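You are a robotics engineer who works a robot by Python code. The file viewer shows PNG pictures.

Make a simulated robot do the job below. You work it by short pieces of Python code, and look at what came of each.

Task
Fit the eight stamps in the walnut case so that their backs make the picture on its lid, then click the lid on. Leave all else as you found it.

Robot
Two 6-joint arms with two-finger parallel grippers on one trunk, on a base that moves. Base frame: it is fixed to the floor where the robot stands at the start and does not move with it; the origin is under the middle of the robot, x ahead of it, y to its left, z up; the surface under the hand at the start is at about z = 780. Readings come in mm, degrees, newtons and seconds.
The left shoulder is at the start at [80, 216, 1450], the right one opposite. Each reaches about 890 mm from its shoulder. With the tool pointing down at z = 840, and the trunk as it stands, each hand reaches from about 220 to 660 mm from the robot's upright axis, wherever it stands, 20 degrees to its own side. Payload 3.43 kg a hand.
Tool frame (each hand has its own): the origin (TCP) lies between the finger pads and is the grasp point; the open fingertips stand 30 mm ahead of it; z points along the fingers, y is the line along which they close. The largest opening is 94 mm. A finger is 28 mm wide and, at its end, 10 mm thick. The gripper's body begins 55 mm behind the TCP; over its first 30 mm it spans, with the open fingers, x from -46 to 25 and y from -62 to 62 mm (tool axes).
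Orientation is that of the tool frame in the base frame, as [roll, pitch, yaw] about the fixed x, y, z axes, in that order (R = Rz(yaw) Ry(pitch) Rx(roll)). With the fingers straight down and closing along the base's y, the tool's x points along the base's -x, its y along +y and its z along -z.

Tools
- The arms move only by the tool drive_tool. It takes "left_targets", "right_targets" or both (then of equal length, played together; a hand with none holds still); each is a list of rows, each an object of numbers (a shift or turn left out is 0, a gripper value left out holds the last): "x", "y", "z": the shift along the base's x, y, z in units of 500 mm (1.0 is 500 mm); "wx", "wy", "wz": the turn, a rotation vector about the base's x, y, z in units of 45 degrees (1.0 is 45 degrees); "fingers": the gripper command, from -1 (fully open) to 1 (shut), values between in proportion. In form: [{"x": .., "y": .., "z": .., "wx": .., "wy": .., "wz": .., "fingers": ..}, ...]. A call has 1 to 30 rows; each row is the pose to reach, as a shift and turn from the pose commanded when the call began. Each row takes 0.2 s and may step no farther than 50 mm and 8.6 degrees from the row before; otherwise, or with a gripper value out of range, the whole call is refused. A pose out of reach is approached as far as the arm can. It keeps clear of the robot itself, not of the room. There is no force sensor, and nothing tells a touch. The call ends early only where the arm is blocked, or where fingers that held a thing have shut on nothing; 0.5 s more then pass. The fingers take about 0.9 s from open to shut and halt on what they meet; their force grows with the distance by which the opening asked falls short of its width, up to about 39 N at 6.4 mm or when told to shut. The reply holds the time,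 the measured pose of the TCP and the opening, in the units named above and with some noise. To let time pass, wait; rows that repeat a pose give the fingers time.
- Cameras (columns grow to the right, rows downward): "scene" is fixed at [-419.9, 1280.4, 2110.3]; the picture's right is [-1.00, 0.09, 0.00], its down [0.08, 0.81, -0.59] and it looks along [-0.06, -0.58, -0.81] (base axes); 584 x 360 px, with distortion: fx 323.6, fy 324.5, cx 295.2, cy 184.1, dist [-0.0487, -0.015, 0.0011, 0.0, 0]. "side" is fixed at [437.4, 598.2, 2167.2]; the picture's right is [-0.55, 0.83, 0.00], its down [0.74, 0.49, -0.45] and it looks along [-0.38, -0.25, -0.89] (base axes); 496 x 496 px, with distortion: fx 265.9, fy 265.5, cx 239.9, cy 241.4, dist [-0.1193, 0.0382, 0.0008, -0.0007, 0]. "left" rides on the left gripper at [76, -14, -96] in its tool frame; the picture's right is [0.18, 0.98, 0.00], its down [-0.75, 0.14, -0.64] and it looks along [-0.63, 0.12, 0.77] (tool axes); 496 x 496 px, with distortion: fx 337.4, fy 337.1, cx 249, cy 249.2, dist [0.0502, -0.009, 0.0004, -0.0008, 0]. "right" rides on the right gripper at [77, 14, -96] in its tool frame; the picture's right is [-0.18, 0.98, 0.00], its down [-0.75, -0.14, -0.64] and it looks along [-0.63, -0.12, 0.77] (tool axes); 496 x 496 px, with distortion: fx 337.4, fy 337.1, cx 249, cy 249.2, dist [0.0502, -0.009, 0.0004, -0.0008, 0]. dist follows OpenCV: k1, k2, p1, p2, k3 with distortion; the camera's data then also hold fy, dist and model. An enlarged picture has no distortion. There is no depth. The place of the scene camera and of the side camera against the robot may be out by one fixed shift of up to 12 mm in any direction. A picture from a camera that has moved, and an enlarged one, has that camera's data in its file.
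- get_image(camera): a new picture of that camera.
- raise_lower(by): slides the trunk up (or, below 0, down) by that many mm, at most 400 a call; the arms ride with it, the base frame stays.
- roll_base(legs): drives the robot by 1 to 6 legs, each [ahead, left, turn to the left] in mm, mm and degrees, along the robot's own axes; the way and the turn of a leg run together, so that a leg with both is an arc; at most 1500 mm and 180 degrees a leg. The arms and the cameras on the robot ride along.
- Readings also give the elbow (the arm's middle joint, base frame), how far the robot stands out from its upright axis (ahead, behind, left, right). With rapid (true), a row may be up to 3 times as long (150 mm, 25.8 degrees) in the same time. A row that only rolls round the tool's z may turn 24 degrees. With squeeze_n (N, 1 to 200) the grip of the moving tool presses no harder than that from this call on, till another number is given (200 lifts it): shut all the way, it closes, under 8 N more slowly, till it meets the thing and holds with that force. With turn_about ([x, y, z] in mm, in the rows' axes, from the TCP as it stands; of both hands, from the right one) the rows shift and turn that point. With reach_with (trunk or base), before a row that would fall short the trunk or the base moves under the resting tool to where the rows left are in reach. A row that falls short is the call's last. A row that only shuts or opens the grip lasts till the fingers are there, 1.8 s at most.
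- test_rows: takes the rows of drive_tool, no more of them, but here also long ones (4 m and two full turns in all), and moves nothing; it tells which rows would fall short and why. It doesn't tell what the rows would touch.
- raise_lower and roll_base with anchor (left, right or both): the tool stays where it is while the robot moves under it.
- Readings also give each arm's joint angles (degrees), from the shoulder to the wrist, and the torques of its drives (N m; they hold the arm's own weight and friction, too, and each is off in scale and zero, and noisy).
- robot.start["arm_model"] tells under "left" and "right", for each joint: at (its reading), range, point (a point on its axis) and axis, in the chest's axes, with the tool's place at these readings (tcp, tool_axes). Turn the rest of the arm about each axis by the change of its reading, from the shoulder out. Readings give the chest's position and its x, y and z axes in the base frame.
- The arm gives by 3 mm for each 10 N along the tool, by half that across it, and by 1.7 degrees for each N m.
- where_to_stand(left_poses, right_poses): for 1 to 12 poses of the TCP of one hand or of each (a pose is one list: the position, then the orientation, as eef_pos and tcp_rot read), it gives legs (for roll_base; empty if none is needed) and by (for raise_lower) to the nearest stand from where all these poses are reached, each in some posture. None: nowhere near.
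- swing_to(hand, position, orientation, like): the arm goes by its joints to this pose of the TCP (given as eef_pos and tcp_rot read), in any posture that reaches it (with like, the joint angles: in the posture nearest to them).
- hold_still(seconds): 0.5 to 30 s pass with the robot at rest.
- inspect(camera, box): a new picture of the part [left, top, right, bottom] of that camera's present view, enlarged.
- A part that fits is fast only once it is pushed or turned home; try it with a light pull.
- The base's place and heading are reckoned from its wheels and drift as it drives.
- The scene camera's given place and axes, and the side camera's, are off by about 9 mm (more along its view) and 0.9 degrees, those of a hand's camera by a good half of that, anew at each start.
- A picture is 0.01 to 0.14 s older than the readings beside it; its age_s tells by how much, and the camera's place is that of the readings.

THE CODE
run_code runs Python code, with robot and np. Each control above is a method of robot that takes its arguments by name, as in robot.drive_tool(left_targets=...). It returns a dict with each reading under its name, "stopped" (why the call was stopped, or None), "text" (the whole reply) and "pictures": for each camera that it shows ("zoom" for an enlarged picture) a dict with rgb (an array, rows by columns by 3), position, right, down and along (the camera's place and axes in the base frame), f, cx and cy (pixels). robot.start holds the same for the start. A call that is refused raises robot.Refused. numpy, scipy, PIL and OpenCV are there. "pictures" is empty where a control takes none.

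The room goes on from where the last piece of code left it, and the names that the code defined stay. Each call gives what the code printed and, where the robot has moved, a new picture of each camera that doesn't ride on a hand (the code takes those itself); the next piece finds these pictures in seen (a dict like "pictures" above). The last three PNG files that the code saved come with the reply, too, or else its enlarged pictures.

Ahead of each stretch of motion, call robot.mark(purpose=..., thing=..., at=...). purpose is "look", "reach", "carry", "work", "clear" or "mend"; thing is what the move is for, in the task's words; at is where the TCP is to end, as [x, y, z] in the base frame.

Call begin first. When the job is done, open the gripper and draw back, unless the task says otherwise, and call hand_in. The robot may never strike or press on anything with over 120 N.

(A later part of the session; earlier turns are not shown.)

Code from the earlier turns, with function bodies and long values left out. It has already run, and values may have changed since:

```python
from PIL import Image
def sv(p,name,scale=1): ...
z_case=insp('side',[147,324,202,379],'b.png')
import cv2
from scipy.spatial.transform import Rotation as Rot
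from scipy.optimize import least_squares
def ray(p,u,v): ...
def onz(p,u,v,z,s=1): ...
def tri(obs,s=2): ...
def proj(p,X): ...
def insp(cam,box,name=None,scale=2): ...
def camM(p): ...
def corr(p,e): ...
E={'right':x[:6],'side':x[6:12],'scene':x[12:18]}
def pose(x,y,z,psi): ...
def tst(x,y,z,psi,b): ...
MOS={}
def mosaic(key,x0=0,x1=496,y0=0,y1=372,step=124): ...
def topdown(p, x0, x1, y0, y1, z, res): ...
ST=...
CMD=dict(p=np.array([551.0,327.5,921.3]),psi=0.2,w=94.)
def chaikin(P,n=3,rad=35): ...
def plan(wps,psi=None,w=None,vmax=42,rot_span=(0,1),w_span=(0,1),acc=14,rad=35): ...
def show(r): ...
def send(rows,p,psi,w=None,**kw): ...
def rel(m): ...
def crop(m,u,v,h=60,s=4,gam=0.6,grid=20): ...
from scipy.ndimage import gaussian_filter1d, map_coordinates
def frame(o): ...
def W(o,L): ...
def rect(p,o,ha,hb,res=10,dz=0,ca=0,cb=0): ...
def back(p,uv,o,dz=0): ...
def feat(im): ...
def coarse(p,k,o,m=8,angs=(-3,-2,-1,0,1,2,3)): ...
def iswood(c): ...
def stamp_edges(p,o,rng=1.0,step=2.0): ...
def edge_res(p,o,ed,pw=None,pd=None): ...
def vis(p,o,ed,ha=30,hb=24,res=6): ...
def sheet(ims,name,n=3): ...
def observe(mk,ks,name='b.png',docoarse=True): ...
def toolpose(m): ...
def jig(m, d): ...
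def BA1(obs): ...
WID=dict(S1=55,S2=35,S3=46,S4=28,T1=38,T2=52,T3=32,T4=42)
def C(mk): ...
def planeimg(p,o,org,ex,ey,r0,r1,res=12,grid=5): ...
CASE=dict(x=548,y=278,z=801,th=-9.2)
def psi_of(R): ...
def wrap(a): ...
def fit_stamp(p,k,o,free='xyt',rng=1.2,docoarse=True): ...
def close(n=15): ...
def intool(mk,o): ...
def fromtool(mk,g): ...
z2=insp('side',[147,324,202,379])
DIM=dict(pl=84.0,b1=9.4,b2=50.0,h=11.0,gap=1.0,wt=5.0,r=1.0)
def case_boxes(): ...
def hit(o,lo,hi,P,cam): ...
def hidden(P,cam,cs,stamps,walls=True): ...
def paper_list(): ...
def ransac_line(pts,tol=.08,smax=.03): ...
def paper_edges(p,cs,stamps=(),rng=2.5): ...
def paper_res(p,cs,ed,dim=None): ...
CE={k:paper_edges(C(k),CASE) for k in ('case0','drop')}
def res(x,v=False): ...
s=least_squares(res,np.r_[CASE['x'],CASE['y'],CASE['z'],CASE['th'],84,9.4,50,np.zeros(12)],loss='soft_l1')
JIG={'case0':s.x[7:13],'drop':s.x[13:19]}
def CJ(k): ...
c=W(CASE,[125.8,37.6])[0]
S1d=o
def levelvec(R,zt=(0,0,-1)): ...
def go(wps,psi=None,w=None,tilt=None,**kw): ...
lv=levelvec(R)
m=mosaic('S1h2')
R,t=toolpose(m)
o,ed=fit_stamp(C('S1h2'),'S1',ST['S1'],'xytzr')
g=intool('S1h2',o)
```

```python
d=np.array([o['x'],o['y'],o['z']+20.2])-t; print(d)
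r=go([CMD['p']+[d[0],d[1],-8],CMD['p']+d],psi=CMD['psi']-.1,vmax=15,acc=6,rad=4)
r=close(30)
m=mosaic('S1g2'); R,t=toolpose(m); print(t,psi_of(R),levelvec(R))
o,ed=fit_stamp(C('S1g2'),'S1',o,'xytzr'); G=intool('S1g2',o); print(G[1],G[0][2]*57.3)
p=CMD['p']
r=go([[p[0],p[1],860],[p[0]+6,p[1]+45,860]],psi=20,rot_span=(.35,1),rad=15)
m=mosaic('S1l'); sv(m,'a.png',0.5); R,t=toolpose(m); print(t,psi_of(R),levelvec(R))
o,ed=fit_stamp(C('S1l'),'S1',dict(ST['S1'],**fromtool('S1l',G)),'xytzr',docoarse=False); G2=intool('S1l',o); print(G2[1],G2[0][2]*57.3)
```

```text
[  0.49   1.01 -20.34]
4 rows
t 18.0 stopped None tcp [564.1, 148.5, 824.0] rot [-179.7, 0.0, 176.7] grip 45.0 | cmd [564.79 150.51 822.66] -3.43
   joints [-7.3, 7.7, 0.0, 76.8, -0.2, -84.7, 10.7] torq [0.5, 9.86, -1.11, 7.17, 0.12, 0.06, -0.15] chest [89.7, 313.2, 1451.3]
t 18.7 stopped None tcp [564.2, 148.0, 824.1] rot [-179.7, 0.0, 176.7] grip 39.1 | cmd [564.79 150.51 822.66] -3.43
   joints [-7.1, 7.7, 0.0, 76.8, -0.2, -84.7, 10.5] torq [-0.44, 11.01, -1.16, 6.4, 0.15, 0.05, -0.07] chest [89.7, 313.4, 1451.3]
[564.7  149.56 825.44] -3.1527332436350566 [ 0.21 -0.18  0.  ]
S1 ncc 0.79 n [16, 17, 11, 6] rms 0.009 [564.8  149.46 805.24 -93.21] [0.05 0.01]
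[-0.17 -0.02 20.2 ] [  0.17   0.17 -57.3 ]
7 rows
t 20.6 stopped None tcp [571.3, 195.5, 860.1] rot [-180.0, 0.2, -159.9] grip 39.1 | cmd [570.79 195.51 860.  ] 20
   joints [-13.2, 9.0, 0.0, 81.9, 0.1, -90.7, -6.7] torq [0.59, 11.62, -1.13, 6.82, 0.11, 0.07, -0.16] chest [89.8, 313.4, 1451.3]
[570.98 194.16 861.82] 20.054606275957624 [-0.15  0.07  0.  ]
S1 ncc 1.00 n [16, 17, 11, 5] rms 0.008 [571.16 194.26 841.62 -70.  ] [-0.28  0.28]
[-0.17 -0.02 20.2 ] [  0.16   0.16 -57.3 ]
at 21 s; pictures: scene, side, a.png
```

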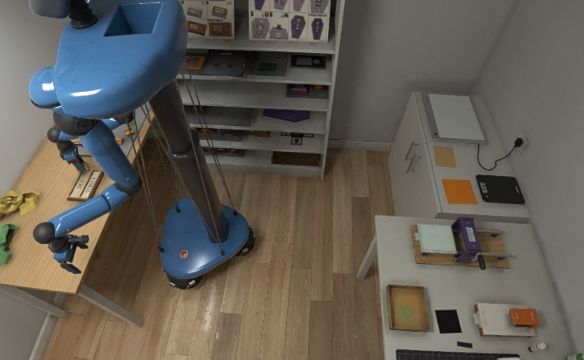

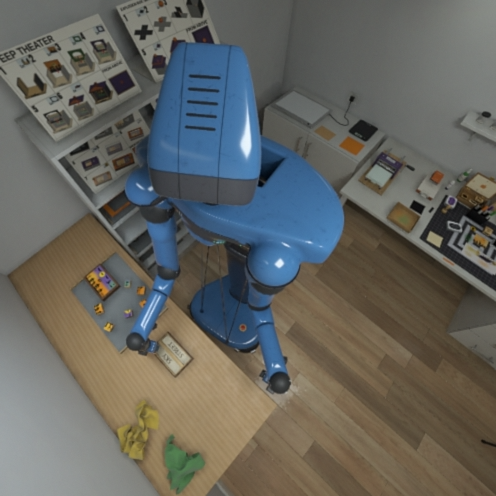

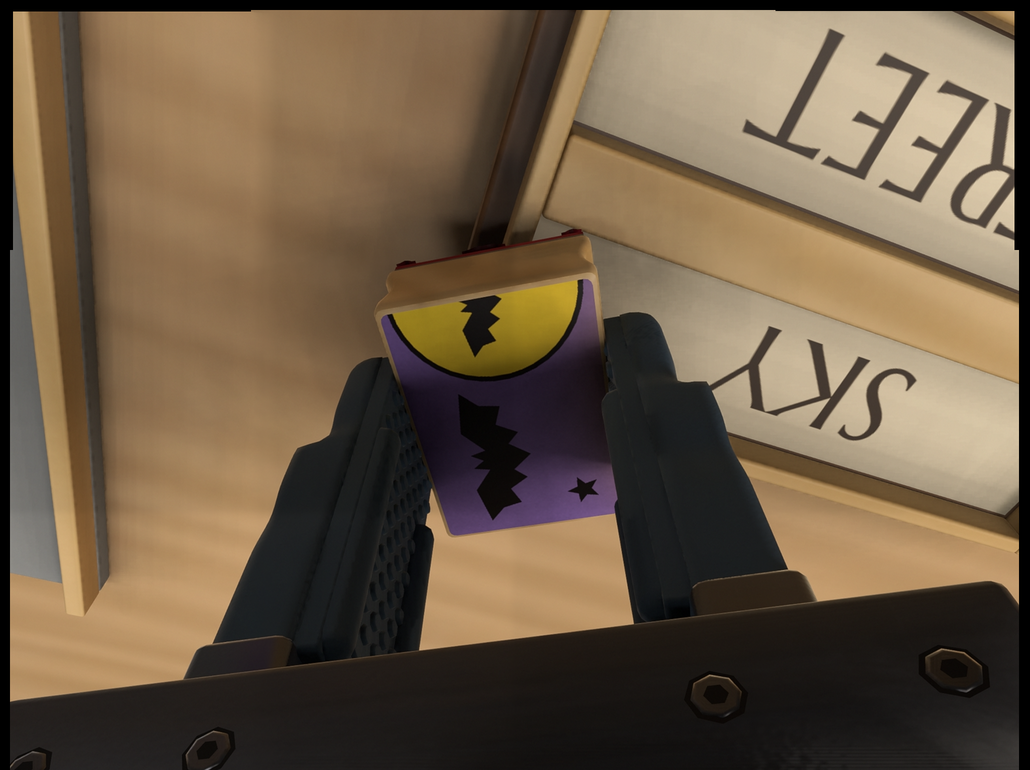

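```python
FT=cv2.cvtColor(rect(CJ('case0'),CASE,60,52,10),cv2.COLOR_RGB2GRAY).astype(np.float32)
msk=np.zeros(FT.shape,np.uint8); msk[100:350,320:890]=255; msk[690:940,100:1100]=255
FP=cv2.goodFeaturesToTrack(cv2.GaussianBlur(FT,(0,0),3),40,.05,60,mask=msk,blockSize=25)[:,0].astype(int)
SC=[1.0]
def text_pts(p,cs,stamps=(),m=2.5):
    out=[]
    for u,v in FP:
        a,b=(u/10-60)*SC[0],(52-v/10)*SC[0]
        if any(hidden(W(cs,[a+i,b+j])[0],p['position'],cs,stamps) for i in(-3,3) for j in(-3,3)): continue
        T=FT[v-30:v+31,u-30:u+31]; I=cv2.cvtColor(rect(p,cs,3+m,3+m,10,0,a,b),cv2.COLOR_RGB2GRAY).astype(np.float32)
        if I.std()<3: continue
        Rr=cv2.matchTemplate(I,T,cv2.TM_CCOEFF_NORMED); _,val,_,(x,y)=cv2.minMaxLoc(Rr)
        if val<.93 or min(x,y)<1 or max(x,y)>=Rr.shape[0]-1: continue
        dx=.5*(Rr[y,x-1]-Rr[y,x+1])/(Rr[y,x-1]-2*val+Rr[y,x+1]); dy=.5*(Rr[y-1,x]-Rr[y+1,x])/(Rr[y-1,x]-2*val+Rr[y+1,x])
        out.append((a,b,*proj(p,W(cs,[a+(x+dx)/10-m,b-(y+dy)/10+m]))[0]))
    return np.array(out).reshape(-1,4)
PLACED={}
def incase(cs,o):
    R,c=frame(cs); Ro,co=frame(o); L=R.T@(co-c); Q=R.T@Ro
    return np.r_[L,np.degrees(np.arctan2(Q[1,0],Q[0,0])),np.degrees(Q[0,2]),np.degrees(Q[1,2])]
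def fromcase(cs,k,L):
    c=W(cs,L[:3])[0]; o=dict(x=c[0],y=c[1],z=c[2],th=cs['th']+L[3],w=WID[k],pw=WID[k]-2)
    if 'tilt' in cs: o['tilt']=cs['tilt']
    return o
CFIT={}
def fit_case(mk,held=(),cs=None,verbose=True):
    p=C(mk); cs=dict(cs or CASE)
    for it in range(2):
        sts=list(held)+[fromcase(cs,k,L) for k,L in PLACED.items()]
        pe=paper_edges(p,cs,sts,2.5 if it==0 else 1); tp=text_pts(p,cs,sts,3 if it==0 else 1)
        def mk_(x): return dict(x=x[0],y=x[1],z=x[2],th=x[3],tilt=x[4:6].copy())
        x0=np.r_[CASE['x'],CASE['y'],CASE['z'],CASE['th'],0,0]
        def rs(x):
            q=mk_(x); r=[]
            if len(pe): r.append(paper_res(p,q,pe))
            if len(tp): r.append((back(p,tp[:,2:],q)[:,:2]-tp[:,:2]).ravel())
            return np.concatenate(r)
        s=least_squares(lambda x:np.r_[rs(x)/.05,(x-x0)/[3,3,1.5,1,.1,.1]],x0,loss='soft_l1'); cs=mk_(s.x)
    if verbose: print('case',s.x,'n',np.bincount(pe[:,0].astype(int),minlength=8),len(tp),'rms %.3f'%np.sqrt(np.mean(rs(s.x)**2)),'sd',np.sqrt(np.diag(np.linalg.inv(s.jac.T@s.jac)))[:4])
    CFIT[mk]=cs; return cs
cs=fit_case('S1l',[o]); fit_case('S1h2'); fit_case('S1g2'); fit_case('drop'); fit_case('case0')
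tgt=W(CASE,[-53.5,29.15])[0]; print(tgt)
robot.mark(purpose='carry',thing='stamp with the big bat (sky 1)',at=[584,330,836])
r=go([[tgt[0],tgt[1]+.5,860],[tgt[0],tgt[1]+.5,852]],psi=CASE['th']+90,rot_span=(0,.98))
m=mosaic('S1p'); sv(m,'a.png',0.5)
def measure(mk,k):
    global G
    R,t=toolpose(MOS[mk]); print('tool',t,round(psi_of(R),2),levelvec(R))
    o,ed=fit_stamp(C(mk),k,dict(ST[k],**fromtool(mk,G)),'xytzr',docoarse=False); G=intool(mk,o); print('in tool',G[1],G[0][2]*57.3)
    cs=fit_case(mk,[o]); L=incase(cs,o); print('stamp in case: a,b,top,yaw,lean',L); return o,cs,L
o,cs,L=measure('S1p','S1')
```

```text
case [546.94 279.57 794.31  -9.15   0.02  -0.03] n [ 0  0 38  0  0  0  0 44] 25 rms 0.006 sd [0.02 0.03 0.05 0.01]
case [547.24 279.62 793.52  -9.2    0.    -0.01] n [ 0  0 26  0  0  0  0 19] 1 rms 0.004 sd [0.07 0.08 0.16 0.05]
case [546.17 279.8  794.41  -9.04   0.01  -0.03] n [ 0  0 23  0  0  0  0 15] 0 rms 0.004 sd [0.48 2.96 0.17 0.06]
case [545.99 279.81 792.3   -9.16  -0.02  -0.05] n [ 0  0 43  0 15 15 57 65] 32 rms 0.011 sd [0.01 0.01 0.02 0.  ]
case [546.22 279.42 793.69  -9.06  -0.01   0.03] n [14 15 57  0 13 12  0 64] 35 rms 0.011 sd [0.01 0.01 0.02 0.01]
[583.31 328.03 792.71]
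11 rows
t 23.1 stopped None tcp [584.6, 327.8, 853.8] rot [179.9, 0.0, -98.9] grip 39.1 | cmd [583.31 328.53 852.  ] 80.89
   joints [-28.7, 20.1, 0.0, 65.0, 0.1, -85.2, -52.2] torq [-0.25, 14.82, -1.1, 7.25, -0.06, 0.05, -0.11] chest [89.8, 313.2, 1451.3]
tool [584.15 327.92 853.34] 81.05 [ 0.01 -0.1   0.  ]
S1 ncc 1.00 n [15, 17, 13, 7] rms 0.009 [584.16 328.08 833.13  -8.99] [-0.27  0.15]
in tool [-0.17 -0.02 20.21] [  0.18   0.17 -57.3 ]
case [546.61 279.79 792.51  -9.13   0.05  -0.07] n [ 0  0 17 14  0 12 31  0] 19 rms 0.033 sd [0.01 0.01 0.03 0.01]
stamp in case: a,b,top,yaw,lean [-53.59  29.45  40.65   0.14   0.22   0.33]
at 23 s; pictures: scene, side, a.png
```

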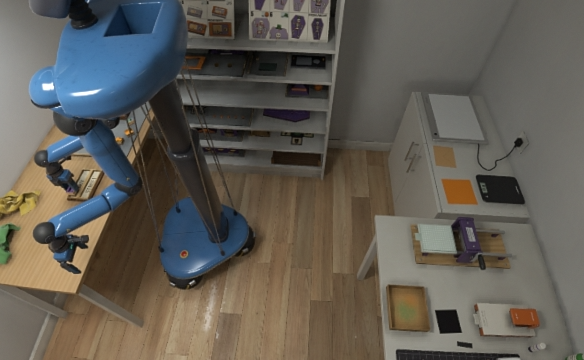

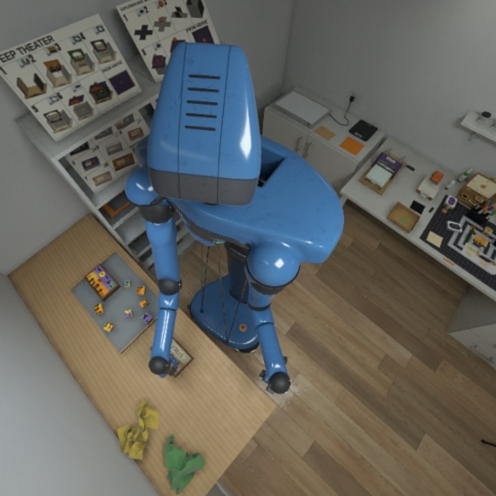

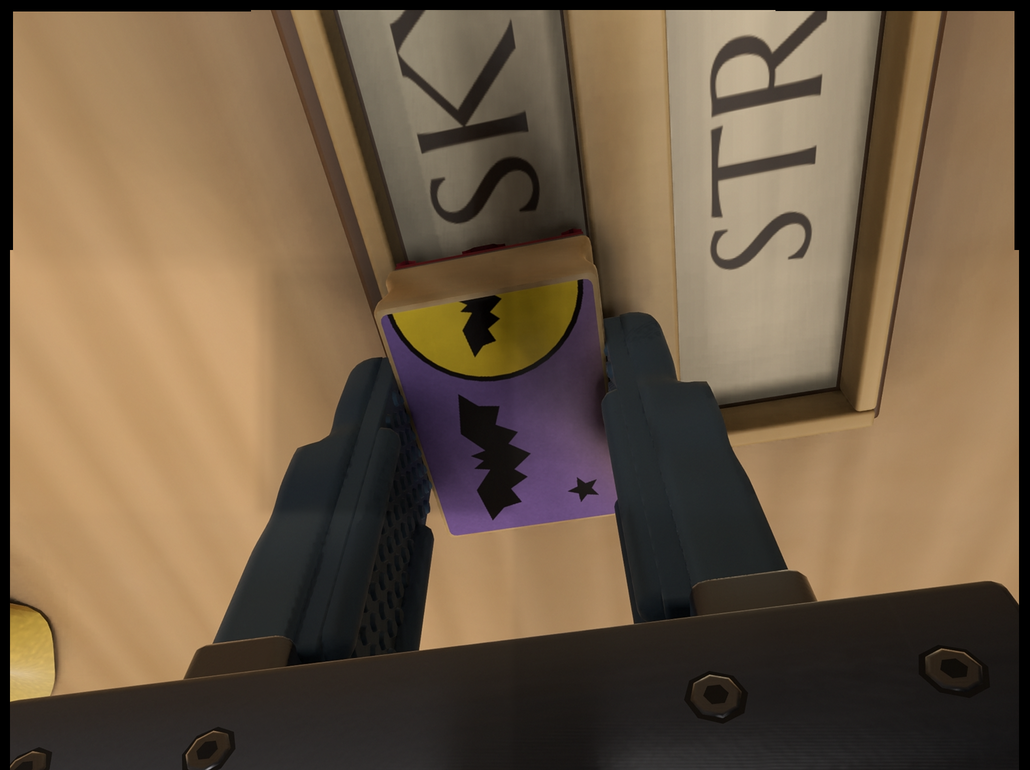

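```python
def lower(L,a,b,top=23.0,a_in=None):
    Rc,_=frame(CASE); a_in=L[0] if a_in is None else a_in
    p=CMD['p']; d1=Rc@[a_in-L[0],b-L[1],min(-1,36.5-L[2])]; d2=Rc@[a_in-L[0],b-L[1],31-L[2]]; d3=Rc@[a-L[0],b-L[1],25-L[2]]; d4=Rc@[a-L[0],b-L[1],top-L[2]]
    ds=[d1,(d1+d2)/2,d2,(d2+d3)/2,d3,d4]
    rows=[dict(x=float(d[0]/500),y=float(d[1]/500),z=float(d[2]/500),wz=float(-L[3]/45)) for d in ds]
    return send(rows,p+d4,CMD['psi']-L[3])
r=lower(L,-56.0,29.16,23.1)
m=mosaic('S1d'); sv(m,'a.png',0.5)
o,cs,L=measure('S1d','S1')
```

```text
t 24.4 stopped None tcp [583.2, 330.6, 837.4] rot [-179.9, 0.0, -99.1] grip 39.1 | cmd [583.4  330.95 834.45] 80.75
   joints [-29.1, 21.2, 0.0, 60.4, -0.1, -81.6, -51.7] torq [0.03, 13.64, -1.39, 5.53, 0.1, 0.38, -0.13] chest [89.3, 313.7, 1450.9]
tool [584.07 329.45 837.04] 81.03 [0.23 0.07 0.  ]
S1 ncc 1.00 n [14, 17, 13, 7] rms 0.009 [584.13 329.53 816.83  -9.01] [-0.05 -0.04]
in tool [-0.17 -0.01 20.21] [  0.18   0.16 -57.3 ]
case [547.02 278.61 792.29  -9.04   0.1   -0.15] n [ 0  0 16 13  0 12 30  0] 17 rms 0.010 sd [0.01 0.01 0.03 0.01]
stamp in case: a,b,top,yaw,lean [-56.05  28.69  24.64   0.02   0.12   0.15]
at 24 s; pictures: scene, side, a.png
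```

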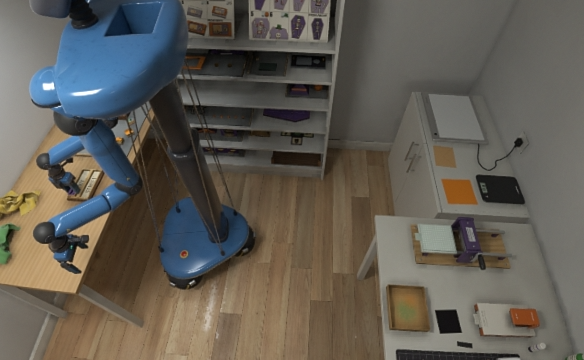

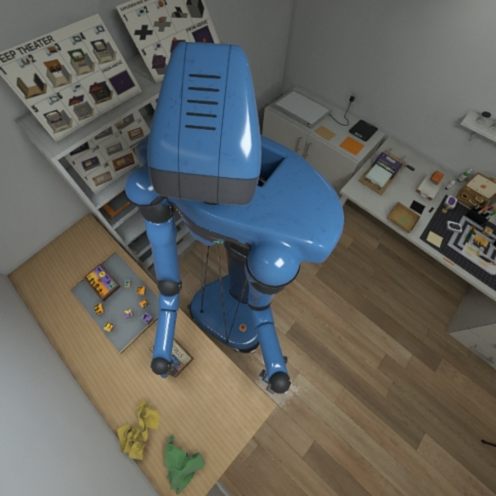

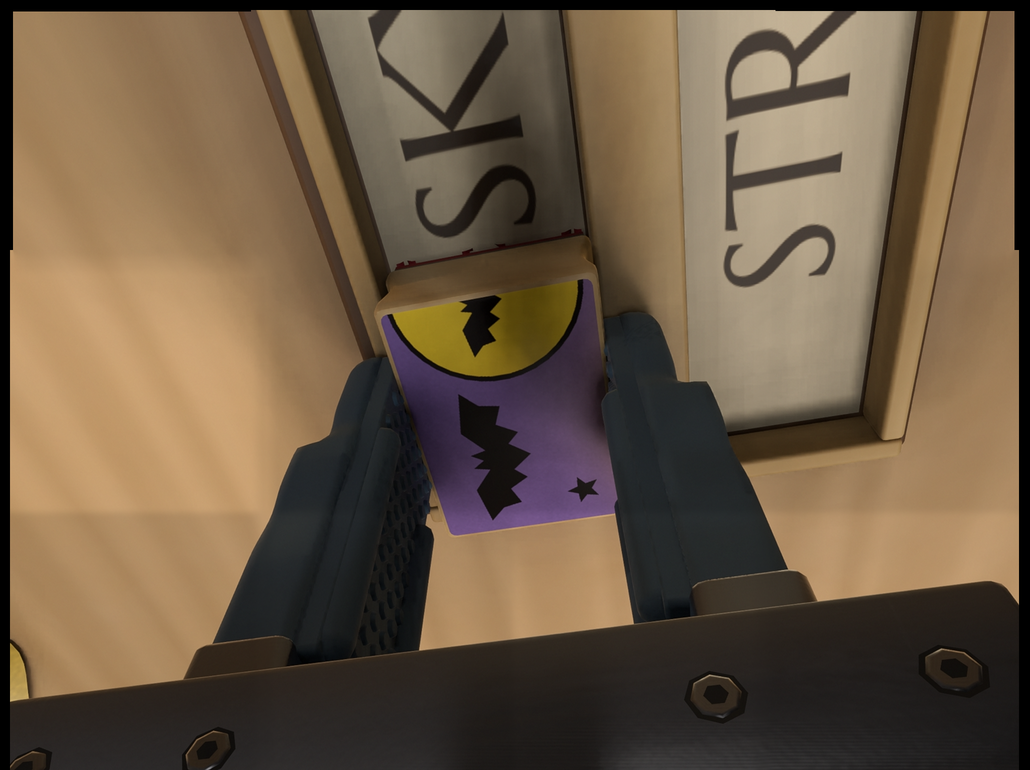

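```python
NAME=dict(S1='stamp with the big bat (sky 1)',S2='stamp with the moon (sky 2)',S3='stamp with the witch (sky 3)',S4='stamp with the broom (sky 4)',T1='stamp with the tree (street 1)',T2='stamp with three houses (street 2)',T3='stamp with two half houses (street 3)',T4='stamp with the fence (street 4)')
def L3(p): return [round(float(v)) for v in p]
def release(k,w=47):
    global G
    robot.mark(purpose='clear',thing=NAME[k],at=L3(CMD['p']))
    r=send([dict(fingers=1-w/47)],CMD['p'],CMD['psi'],w)
    m=mosaic(k+'r'); sv(m,'b.png',0.5); o,cs,L=measure(k+'r',k); PLACED[k]=L[:4]
def approach(k,psi,off=0,z=853,w=52,zt=880):
    s=ST[k]; c=W(s,[off,0])[0]; p=CMD['p']
    robot.mark(purpose='reach',thing=NAME[k],at=L3([c[0],c[1],832]))
    go([[p[0],p[1],zt],[c[0],c[1],zt],[c[0],c[1],z]],psi=psi,w=w,rot_span=(.08,.97),w_span=(.2,.3),rad=25)
    mk=k+'h'; m=mosaic(mk); sv(m,'a.png',0.5); R,t=toolpose(m); print('tool',t,psi_of(R),levelvec(R))
    o,ed=fit_stamp(C(mk),k,s,'xytzr'); g=intool(mk,o); print('in tool',g[1]); return o
release('S1')
o=approach('S2',ST['S2']['th']-90)
```

```text
t 25.2 stopped None tcp [582.6, 330.1, 835.5] rot [-180.0, -0.1, -99.1] grip 46.7 | cmd [583.4  330.95 834.45] 80.75
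   joints [-29.1, 21.3, 0.0, 60.0, -0.1, -81.3, -51.7] torq [0.58, 14.17, -1.12, 6.22, 0.11, 0.09, -0.16] chest [88.8, 314.2, 1450.3]
tool [584.47 330.83 835.75] 80.97 [ 0.11 -0.04  0.  ]
S1 ncc 1.00 n [16, 17, 17, 25] rms 0.010 [584.23 330.37 817.48  -9.15] [-0.01  0.06]
in tool [ 0.46  0.16 18.27] [  0.17  -0.01 -57.3 ]
case [547.   279.57 792.96  -9.15   0.02  -0.02] n [ 0  0 16 12  0  9 30  0] 17 rms 0.010 sd [0.01 0.01 0.03 0.01]
stamp in case: a,b,top,yaw,lean [-56.06  28.69  24.53   0.     0.07   0.03]
13 rows
t 28.2 stopped None tcp [522.7, -28.8, 853.2] rot [-179.8, 0.0, -130.3] grip 51.9 | cmd [522.7  -28.54 853.  ] 49.73
   joints [20.1, 3.2, 0.0, 87.8, 0.0, -90.9, -69.7] torq [-0.29, 9.31, -1.21, 7.46, -0.04, 0.06, -0.13] chest [89.0, 314.3, 1450.3]
tool [523.62 -28.76 854.99] 49.71937458329405 [0.04 0.03 0.  ]
S2 ncc 0.83 n [17, 9, 5, 15] rms 0.015 [522.59 -28.08 812.94 139.71] [-0.1   0.18]
in tool [ 0.14  1.25 42.05]
at 28 s; pictures: scene, side, b.png, a.png
```

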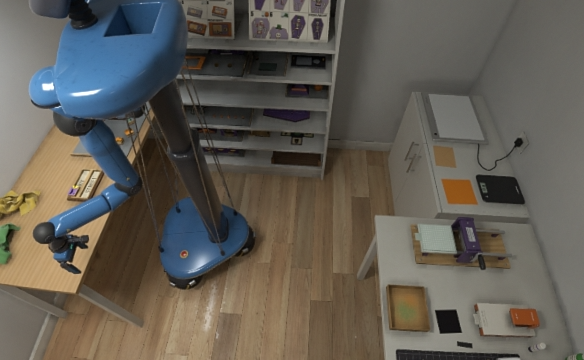

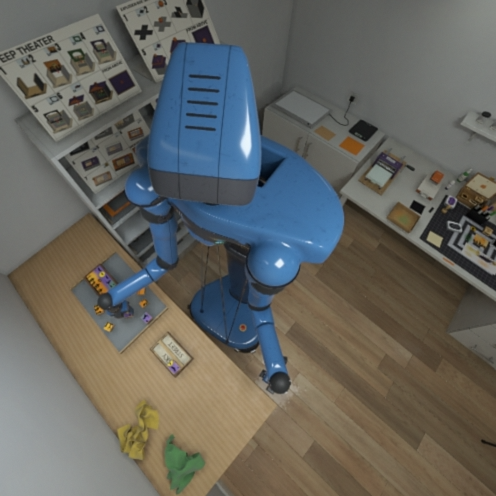

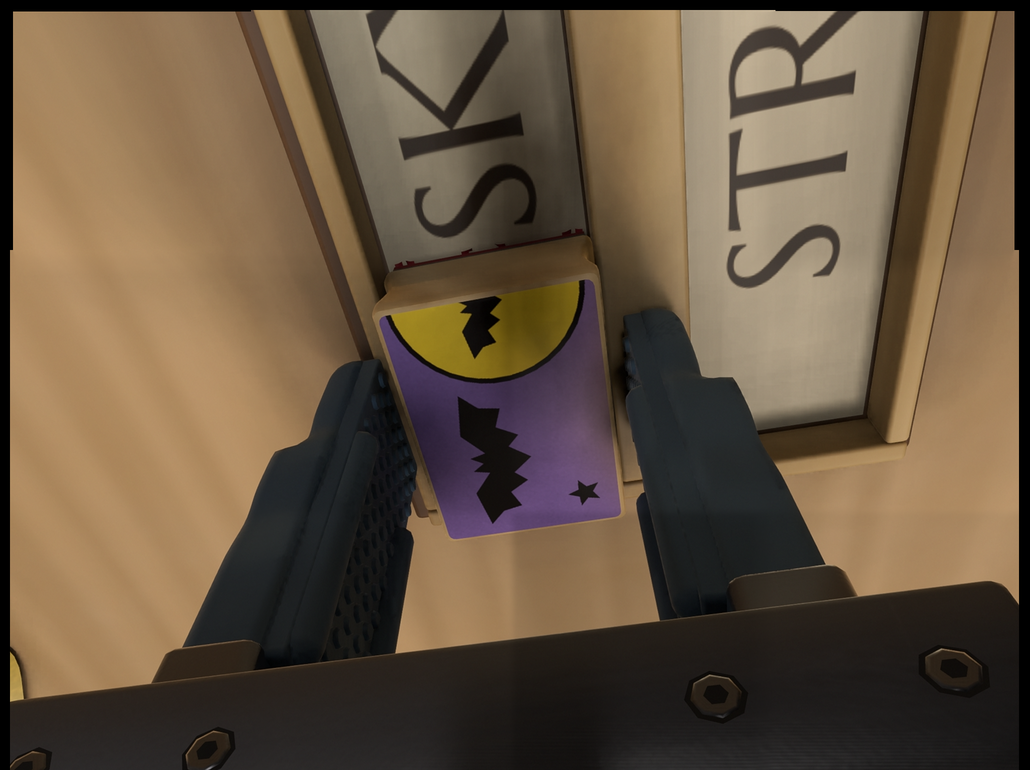

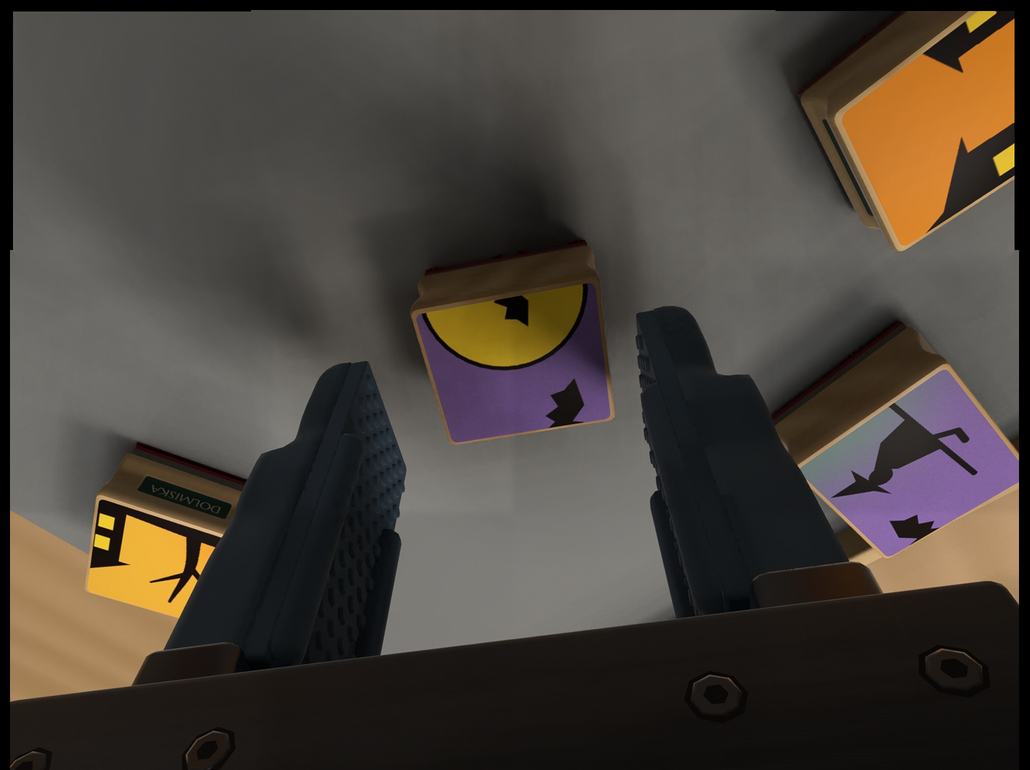

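```python
def iswood(c):
    r,g,b=c[...,0],c[...,1],c[...,2]; r=np.maximum(r,1)
    return (r>42)&(g/r>.66)&(g/r<.88)&(b/r>.33)&(b/r<.68)&(g>b*1.2)
CASE.update(x=546.7,y=279.5,z=793.0,th=-9.13)
def grasp(k,o,off=0,depth=10.5,n=30):
    global G
    R,t=toolpose(MOS[k+'h']); d=W(o,[off,0,30-depth])[0]-t; dpsi=(o['th']+90-psi_of(R)+90)%180-90; print('d',d,dpsi)
    assert np.abs(d[:2]).max()<6 and abs(dpsi)<4 and -30<d[2]<-10
    go([CMD['p']+[d[0],d[1],-9],CMD['p']+d],psi=CMD['psi']+dpsi,vmax=15,acc=6,rad=4)
    r=close(n); assert 37<r['right_grip_width']<41
    mk=k+'g'; m=mosaic(mk)
    o,ed=fit_stamp(C(mk),k,o,'xytzr'); G=intool(mk,o); print('in tool',G[1],G[0][2]*57.3)
    assert abs(G[1][2]-(30-depth))<1.5
def carry(k,a,b,psi,top=39.5,zt=878):
    Rt=Rot.from_euler('xyz',[180,0,180+psi],degrees=True).as_matrix()
    t=W(CASE,[a,b,top])[0]-Rt@G[1]+OFFS; p=CMD['p']
    robot.mark(purpose='carry',thing=NAME[k],at=L3([t[0],t[1],836]))
    go([[p[0],p[1],zt],[t[0],t[1],zt],t],psi=psi,rot_span=(.06,.94),rad=20)
    m=mosaic(k+'p'); sv(m,'a.png',0.5)
    return measure(k+'p',k)
OFFS=np.array([-.7,.4,-1.5])
grasp('S2',o)
o,cs,L=carry('S2',-7.3,29.16,CASE['th']-90)
def neigh(mk,cs,ks):
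    for k in ks:
        q,ed=fit_stamp(C(mk),k,fromcase(cs,k,PLACED[k]),'xyt',docoarse=False); print('   ',k,'in case',incase(cs,q)[:4],'was',PLACED[k])
neigh('S2p',cs,['S1'])
```

```text
d [ -1.01   0.74 -22.55] -0.01264123824228136
4 rows
t 29.5 stopped None tcp [522.9, -28.9, 832.6] rot [-179.8, 0.0, -130.3] grip 51.9 | cmd [521.69 -27.8  830.45] 49.71
   joints [20.2, 3.5, 0.0, 83.5, 0.0, -86.8, -69.7] torq [0.26, 9.27, -1.24, 6.67, 0.01, 0.13, -0.11] chest [88.9, 314.1, 1450.3]
t 30.5 stopped None tcp [521.4, -29.0, 830.7] rot [-179.8, 0.0, -130.3] grip 38.8 | cmd [521.69 -27.8  830.45] 49.71
   joints [20.2, 3.5, 0.0, 83.4, 0.0, -86.8, -69.7] torq [0.31, 8.82, -0.98, 7.38, 0.06, 0.03, -0.11] chest [88.7, 314.1, 1450.3]
S2 ncc 0.74 n [16, 17, 0, 15] rms 0.014 [522.68 -28.89 812.13 139.64] [-0.12  0.3 ]
in tool [-0.53  0.05 19.17] [  0.28   0.06 -57.3 ]
22 rows
t 35.4 stopped None tcp [576.7, 282.3, 851.6] rot [-179.7, 0.2, 81.1] grip 38.8 | cmd [575.98 283.01 850.17] -99.13
   joints [-24.1, 15.3, 0.0, 71.6, 0.0, -87.2, 123.3] torq [0.62, 13.54, -1.08, 7.07, 0.07, 0.12, -0.17] chest [88.8, 314.0, 1450.3]
tool [577.68 281.39 852.14] -99.16 [ 0.1  -0.25  0.  ]
S2 ncc 1.00 n [17, 16, 5, 4] rms 0.014 [577.47 280.65 832.76  -9.16] [-0.25  0.02]
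in tool [-0.72 -0.01 19.38] [  0.16   0.02 -57.3 ]
case [547.82 278.97 793.91  -9.25  -0.05   0.04] n [15  0  0 14  0  0 46  0] 13 rms 0.007 sd [0.04 0.02 0.07 0.03]
stamp in case: a,b,top,yaw,lean [-6.45 28.96 38.87  0.09 -0.01  0.2 ]
S1 ncc 1.00 n [17, 0, 19, 22] rms 0.018 [585.14 329.67 818.45  -9.24] [-0.05  0.04]
    S1 in case [-56.06  28.67  24.53   0.01] was [-56.06  28.69  24.53   0.  ]
at 35 s; pictures: scene, side, a.png
```

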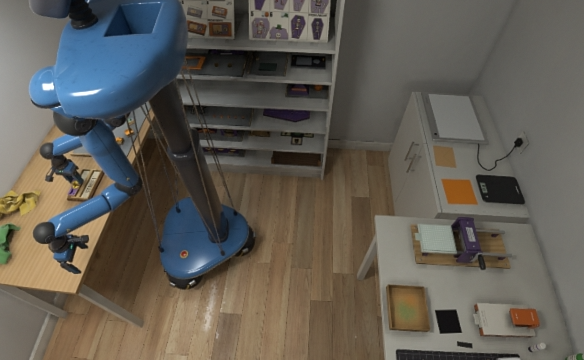

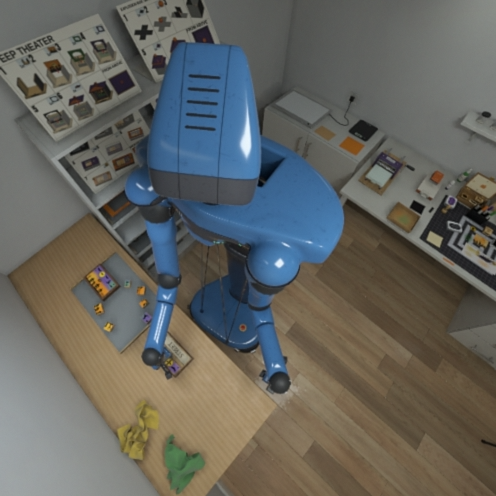

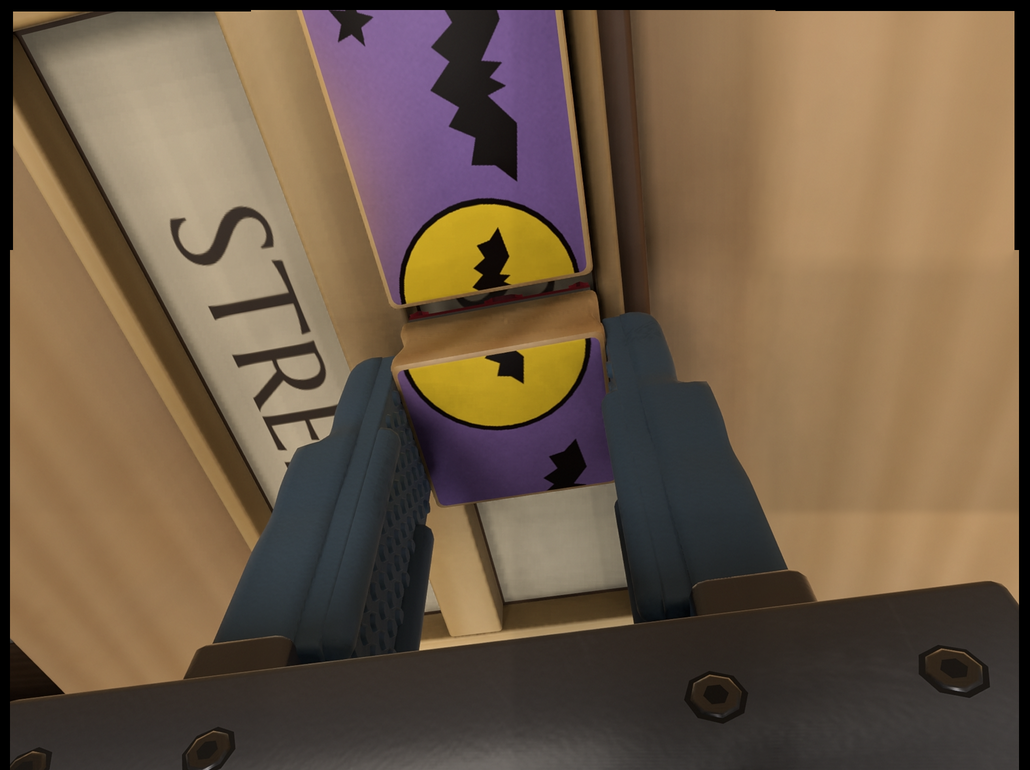

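```python
def lower(L,a,b,top=24.4,a_in=None):
    Rc,_=frame(CASE); a_in=L[0] if a_in is None else a_in
    p=CMD['p']; f=lambda aa,z: Rc@[aa-L[0],b-L[1],z-L[2]]
    ds=[f((a_in+L[0])/2,min(L[2]-1,37.5)),f(a_in,35),f(a_in,32),f((a+a_in)/2,28.8),f(a,26),f(a,top)]
    rows=[dict(x=float(d[0]/500),y=float(d[1]/500),z=float(d[2]/500),wz=float(-L[3]/45)) for d in ds]
    return send(rows,p+ds[-1],CMD['psi']-L[3])
def seat(k,L,a,b,a_in=None):
    lower(L,a,b,a_in=a_in); m=mosaic(k+'d'); sv(m,'c.png',0.5)
    o,cs,L=measure(k+'d',k)
    assert L[2]<25.6 and abs(L[4])<1.5 and abs(L[5])<1.5 and abs(L[0]-a)<.9, 'not seated'
    release(k)
seat('S2',L,-10.75,29.0,-9)
o=approach('S3',ST['S3']['th']-90)
```

```text
t 36.7 stopped None tcp [578.0, 286.8, 837.0] rot [-179.7, 0.2, 81.1] grip 38.8 | cmd [576.7  287.26 835.7 ] -99.22
   joints [-24.5, 16.3, 0.0, 67.7, 0.0, -84.2, 123.7] torq [-0.08, 13.16, -1.26, 7.33, 0.06, 0.06, -0.1] chest [88.9, 314.1, 1450.3]
tool [576.81 284.99 837.8 ] -99.01 [ 0.05 -0.29  0.  ]
S2 ncc 1.00 n [17, 15, 5, 6] rms 0.013 [576.59 284.29 818.47  -9.  ] [-0.28  0.09]
in tool [-0.69 -0.01 19.34] [  0.19   0.01 -57.3 ]
case [545.68 278.54 792.94  -9.4   -0.84   0.59] n [15  0  0 20  0 10 41  0] 12 rms 0.066 sd [0.03 0.02 0.06 0.04]
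stamp in case: a,b,top,yaw,lean [-10.99  29.19  25.85   0.4   -0.5   -0.55]
Traceback (most recent call last):
  File "code28", line 13, in <module>
    seat('S2',L,-10.75,29.0,-9)
    ~~~~^^^^^^^^^^^^^^^^^^^^^^^
  File "code28", line 11, in seat
    assert L[2]<25.6 and abs(L[4])<1.5 and abs(L[5])<1.5 and abs(L[0]-a)<.9, 'not seated'
           ^^^^^^^^^^^^^^^^^^^^^^^^^^^^^^^^^^^^^^^^^^^^^^^^^^^^^^^^^^^^^^^^
AssertionError: not seated
at 37 s; pictures: scene, side, c.png
```

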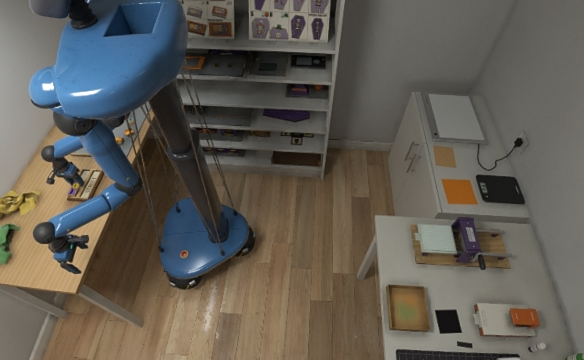

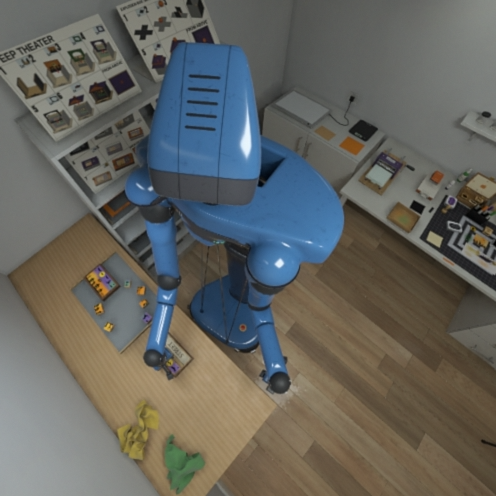

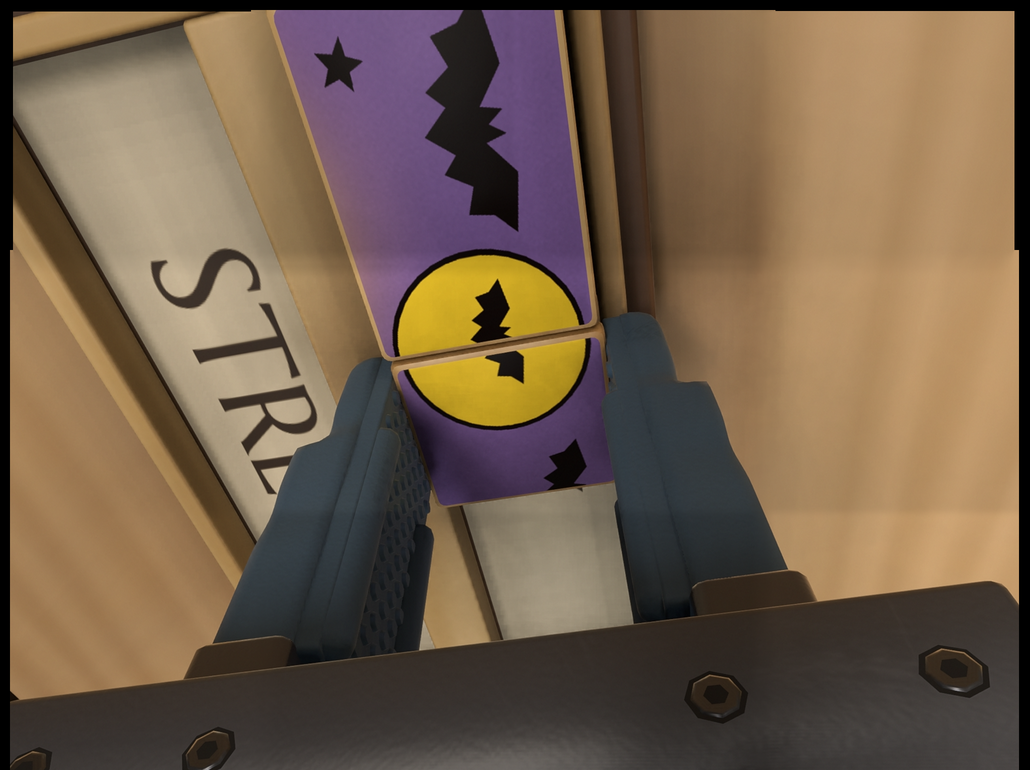

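```python
def fit_case(mk,held=(),cs=None,verbose=True,use=()):
    p=C(mk); cs=dict(cs or CASE)
    x0=np.r_[CASE['x'],CASE['y'],CASE['z'],CASE['th'],0,0]
    def mk_(x): return dict(x=x[0],y=x[1],z=x[2],th=x[3],tilt=x[4:6].copy())
    for it in range(2):
        sts=list(held)+[fromcase(cs,k,L) for k,L in PLACED.items()]
        pe=paper_edges(p,cs,sts,2.5 if it==0 else .8); tp=text_pts(p,cs,sts,3 if it==0 else 1)
        groups={}
        for i in set(pe[:,0]): groups['p%d'%i]=(lambda q,e=pe[pe[:,0]==i]:paper_res(p,q,e))
        if len(tp): groups['text']=lambda q:(back(p,tp[:,2:],q)[:,:2]-tp[:,:2]).ravel()
        for k in use:
            ed=stamp_edges(p,fromcase(cs,k,PLACED[k]),1.6 if it==0 else .6)
            for i in set(ed[:,0]): groups['%s.%d'%(k,i)]=(lambda q,k=k,e=ed[ed[:,0]==i]:edge_res(p,fromcase(q,k,PLACED[k]),e))
        def solve(gs):
            return least_squares(lambda x:np.r_[np.concatenate([groups[g](mk_(x)) for g in gs])/.05,(x-x0)/[3,3,1.0,1,.03,.03]],x0,loss='soft_l1')
        gs=list(groups); dropped=[]
        while True:
            s=solve(gs); rm={g:np.sqrt(np.mean(groups[g](mk_(s.x))**2)) for g in gs}
            if max(rm.values())<.06 or len(gs)<=3: break
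            g=min(gs,key=lambda g:solve([h for h in gs if h!=g]).cost); gs.remove(g); dropped.append(g)
        cs=mk_(s.x)
    if verbose: print('case',s.x,{g:(len(groups[g](cs)),round(float(rm[g]),2)) for g in gs},'dropped',{g:round(float(groups[g](cs).mean()),2) for g in dropped},'sd',np.sqrt(np.diag(np.linalg.inv(s.jac.T@s.jac)))[:4])
    CFIT[mk]=cs; return cs
def measure(mk,k):
    global G
    R,t=toolpose(MOS[mk]); print('tool',t,round(psi_of(R),2),levelvec(R))
    o,ed=fit_stamp(C(mk),k,dict(ST[k],**fromtool(mk,G)),'xytzr',docoarse=False); G=intool(mk,o); print('in tool',G[1],G[0][2]*57.3)
    cs=fit_case(mk,[o],use=[q for q in PLACED if q!=k]); L=incase(cs,o); print('>> stamp in case: a,b,top,yaw,lean',L); return o,cs,L
fit_case('S2d',[o]); 
o,cs,L=measure('S2d','S2'); neigh('S2d',cs,['S1'])
```

```text
case [545.78 278.7  793.75  -9.08  -0.02   0.01] {'p3': (12, 0.0), 'p5': (10, 0.01), 'p6': (40, 0.01), 'text': (24, 0.02)} dropped {'p1': -0.95, 'p2': -0.3} sd [0.02 0.01 0.05 0.02]
tool [576.81 284.99 837.8 ] -99.01 [ 0.05 -0.29  0.  ]
S2 ncc 1.00 n [17, 15, 5, 6] rms 0.013 [576.59 284.29 818.47  -9.  ] [-0.28  0.09]
in tool [-0.69 -0.01 19.34] [  0.19   0.   -57.3 ]
case [545.81 278.69 793.77  -9.11  -0.04   0.05] {'p3': (20, 0.0), 'p5': (10, 0.01), 'p6': (40, 0.01), 'text': (24, 0.01), 'S1.0': (17, 0.03), 'S1.2': (22, 0.0), 'S1.3': (25, 0.0)} dropped {'p1': -0.95, 'p2': -0.31} sd [0.02 0.01 0.04 0.01]
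>> stamp in case: a,b,top,yaw,lean [-10.43  29.5   24.71   0.11   0.04   0.24]
S1 ncc 1.00 n [16, 0, 22, 25] rms 0.013 [583.03 329.48 818.33  -9.11] [-0.04  0.05]
    S1 in case [-56.07  28.69  24.53   0.  ] was [-56.06  28.69  24.53   0.  ]
at 37 s; pictures: none, as the robot has not moved
```

```python
_pe=paper_edges
def paper_edges(p,cs,stamps=(),rng=2.5):
    e=_pe(p,cs,stamps,rng); e=e[e[:,2]<1385-.12*e[:,1]]
    keep=[i for i in set(e[:,0]) if (e[:,0]==i).sum()>=4]
    return e[np.isin(e[:,0],keep)]
release('S2')
o=approach('S3',ST['S3']['th']-90)
```

```text
t 37.5 stopped None tcp [576.7, 286.9, 837.2] rot [-179.8, 0.2, 81.1] grip 46.9 | cmd [576.7  287.26 835.7 ] -99.22
   joints [-24.6, 16.2, 0.0, 67.8, 0.0, -84.3, 123.8] torq [0.21, 13.21, -1.21, 7.04, 0.06, 0.04, -0.14] chest [88.9, 314.1, 1450.3]
tool [577.1  285.9  837.95] -99.03 [ 0.17 -0.29  0.  ]
S2 ncc 1.00 n [17, 16, 15, 15] rms 0.013 [577.13 285.07 818.6   -9.06] [-0.12  0.08]
in tool [-0.75  0.25 19.35] [  0.29  -0.13 -57.3 ]
case [546.91 279.23 794.08  -9.13  -0.04  -0.07] {'p2': (20, 0.01), 'p3': (19, 0.01), 'p5': (11, 0.02), 'p6': (38, 0.01), 'text': (20, 0.02), 'S1.0': (16, 0.02), 'S1.2': (22, 0.0), 'S1.3': (25, 0.0)} dropped {} sd [0.01 0.01 0.02 0.01]
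>> stamp in case: a,b,top,yaw,lean [-10.53  28.88  24.55   0.08   0.15   0.08]
10 rows
t 40.0 stopped None tcp [484.1, 63.3, 853.8] rot [-179.8, 0.0, 86.6] grip 51.9 | cmd [483.12  65.36 853.  ] -93.34
   joints [6.5, -6.3, 0.0, 98.1, 0.0, -92.0, 87.1] torq [-0.24, 6.4, -1.16, 6.96, -0.01, 0.15, -0.1] chest [88.9, 314.1, 1450.3]
tool [483.8   64.28 853.66] -93.41588505003601 [-0.05 -0.1  -0.  ]
S3 ncc 0.94 n [17, 17, 20, 20] rms 0.007 [483.64  64.77 811.45  -3.37] [0.   0.05]
in tool [ 0.45 -0.11 42.21]
at 40 s; pictures: scene, side, b.png, a.png
```

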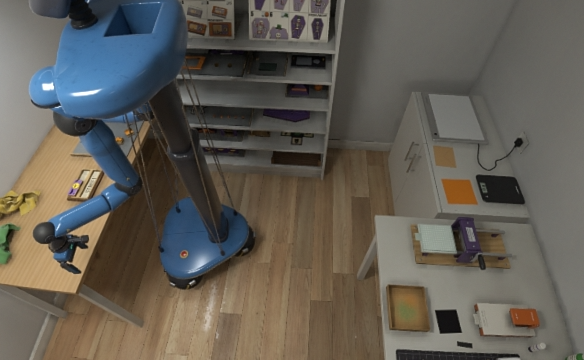

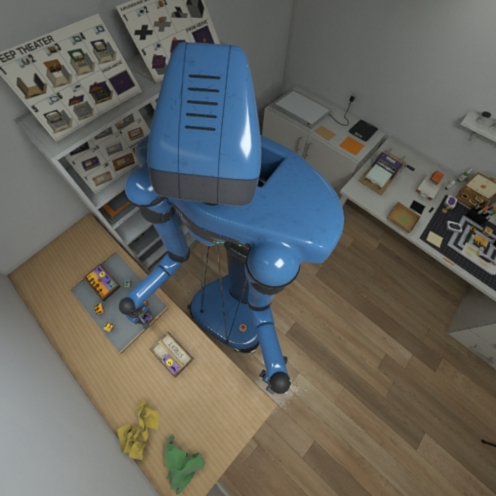

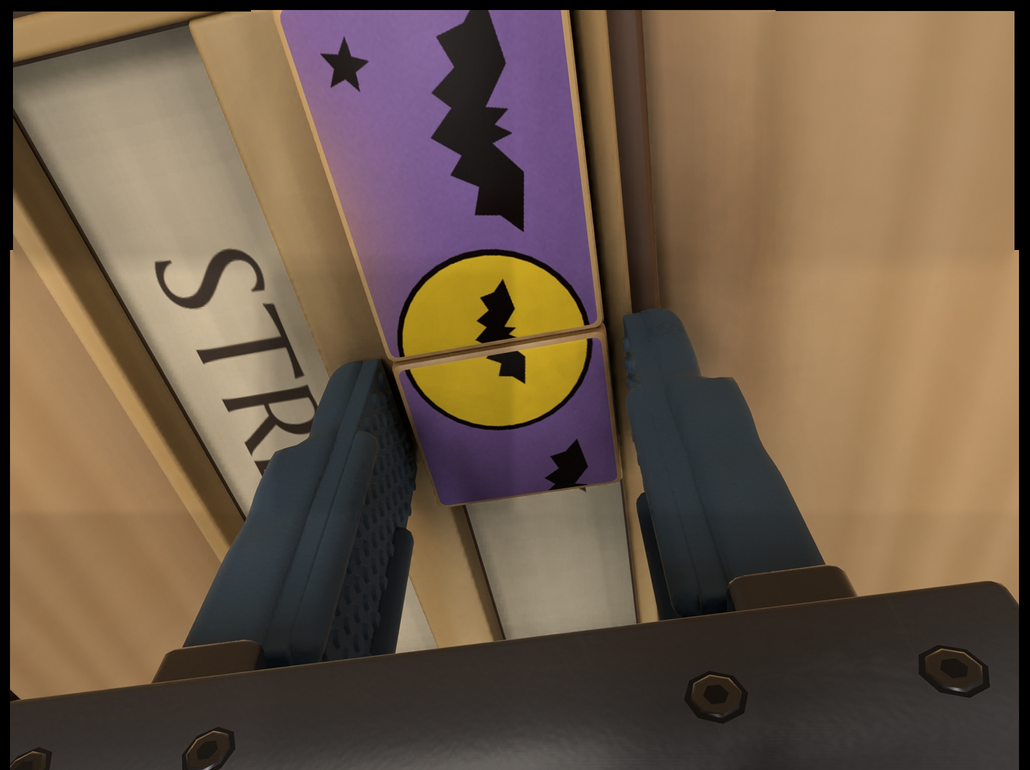

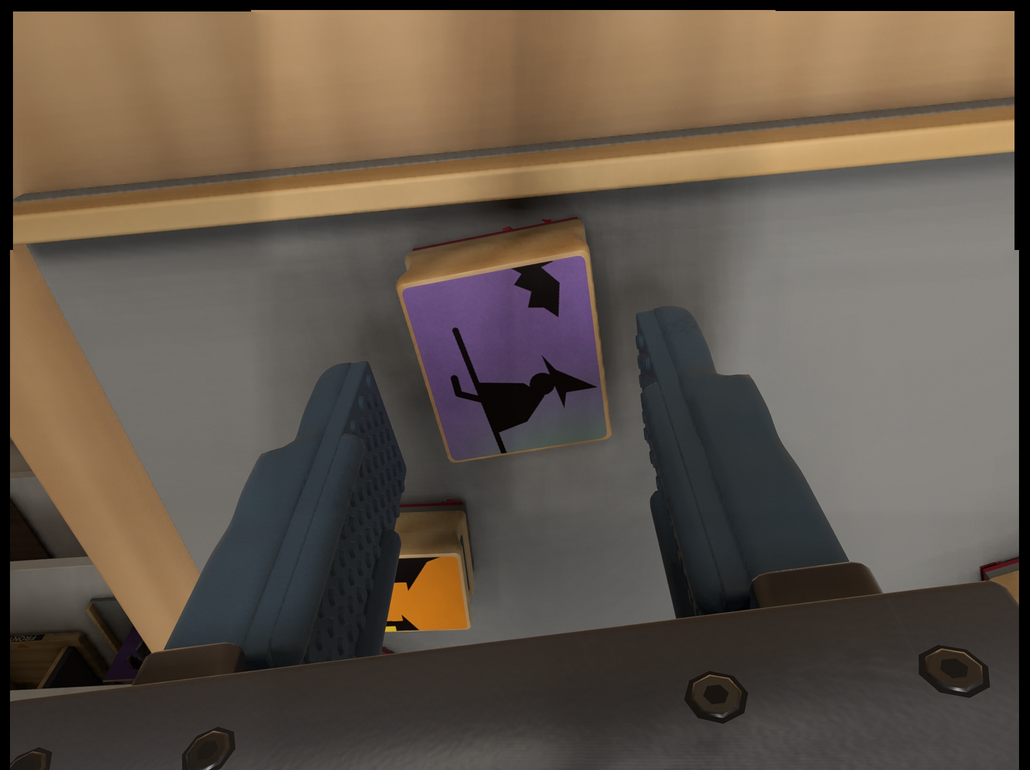

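```python
OFFS=np.array([-.6,1.0,-1.0])
grasp('S3',o)
aS3=PLACED['S2'][0]+17.5+23+.25
o,cs,L=carry('S3',aS3+3.2,29.1,CASE['th']-90)
```

```text
d [ -0.16   0.47 -22.71] 0.05064489679364215
4 rows
t 41.2 stopped None tcp [482.8, 64.6, 830.6] rot [-179.9, 0.0, 86.6] grip 51.9 | cmd [482.96  65.84 830.29] -93.29
   joints [6.4, -5.9, 0.0, 93.7, 0.0, -87.9, 87.2] torq [0.02, 6.7, -1.15, 7.27, 0.06, -0.01, -0.14] chest [88.8, 314.1, 1450.3]
t 42.4 stopped None tcp [482.2, 62.6, 830.2] rot [-179.9, 0.0, 86.6] grip 38.9 | cmd [482.96  65.84 830.29] -93.29
   joints [6.5, -5.9, 0.0, 93.6, 0.0, -87.9, 87.1] torq [0.43, 6.77, -1.13, 6.85, 0.03, 0.14, -0.14] chest [88.8, 314.1, 1450.3]
S3 ncc 0.82 n [17, 17, 8, 9] rms 0.010 [483.19  64.63 811.84  -3.36] [-0.08  0.18]
in tool [ 0.28 -0.02 19.45] [  0.06  -0.11 -57.3 ]
10 rows
t 44.8 stopped None tcp [569.1, 239.5, 853.9] rot [-179.9, 0.0, 81.1] grip 38.9 | cmd [569.51 242.61 850.95] -99.13
   joints [-19.4, 11.4, 0.0, 77.3, 0.1, -88.8, 118.4] torq [0.54, 11.57, -1.22, 7.36, 0.03, 0.04, -0.19] chest [88.9, 313.9, 1450.3]
tool [569.3  241.02 853.55] -98.88 [-0.11 -0.22 -0.  ]
S3 ncc 1.00 n [17, 17, 8, 9] rms 0.010 [569.25 241.35 834.11  -8.82] [-0.07  0.14]
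in tool [ 0.29 -0.02 19.44] [  0.06  -0.16 -57.3 ]
case [546.48 280.11 794.39  -9.13  -0.05   0.06] {'p6': (47, 0.01), 'text': (36, 0.01), 'S1.0': (8, 0.02), 'S2.0': (17, 0.02), 'S2.1': (14, 0.02), 'S2.2': (15, 0.01), 'S2.3': (15, 0.01)} dropped {} sd [0.01 0.01 0.04 0.01]
>> stamp in case: a,b,top,yaw,lean [34.61 28.6  39.79  0.31  0.07  0.03]
at 45 s; pictures: scene, side, a.png
```

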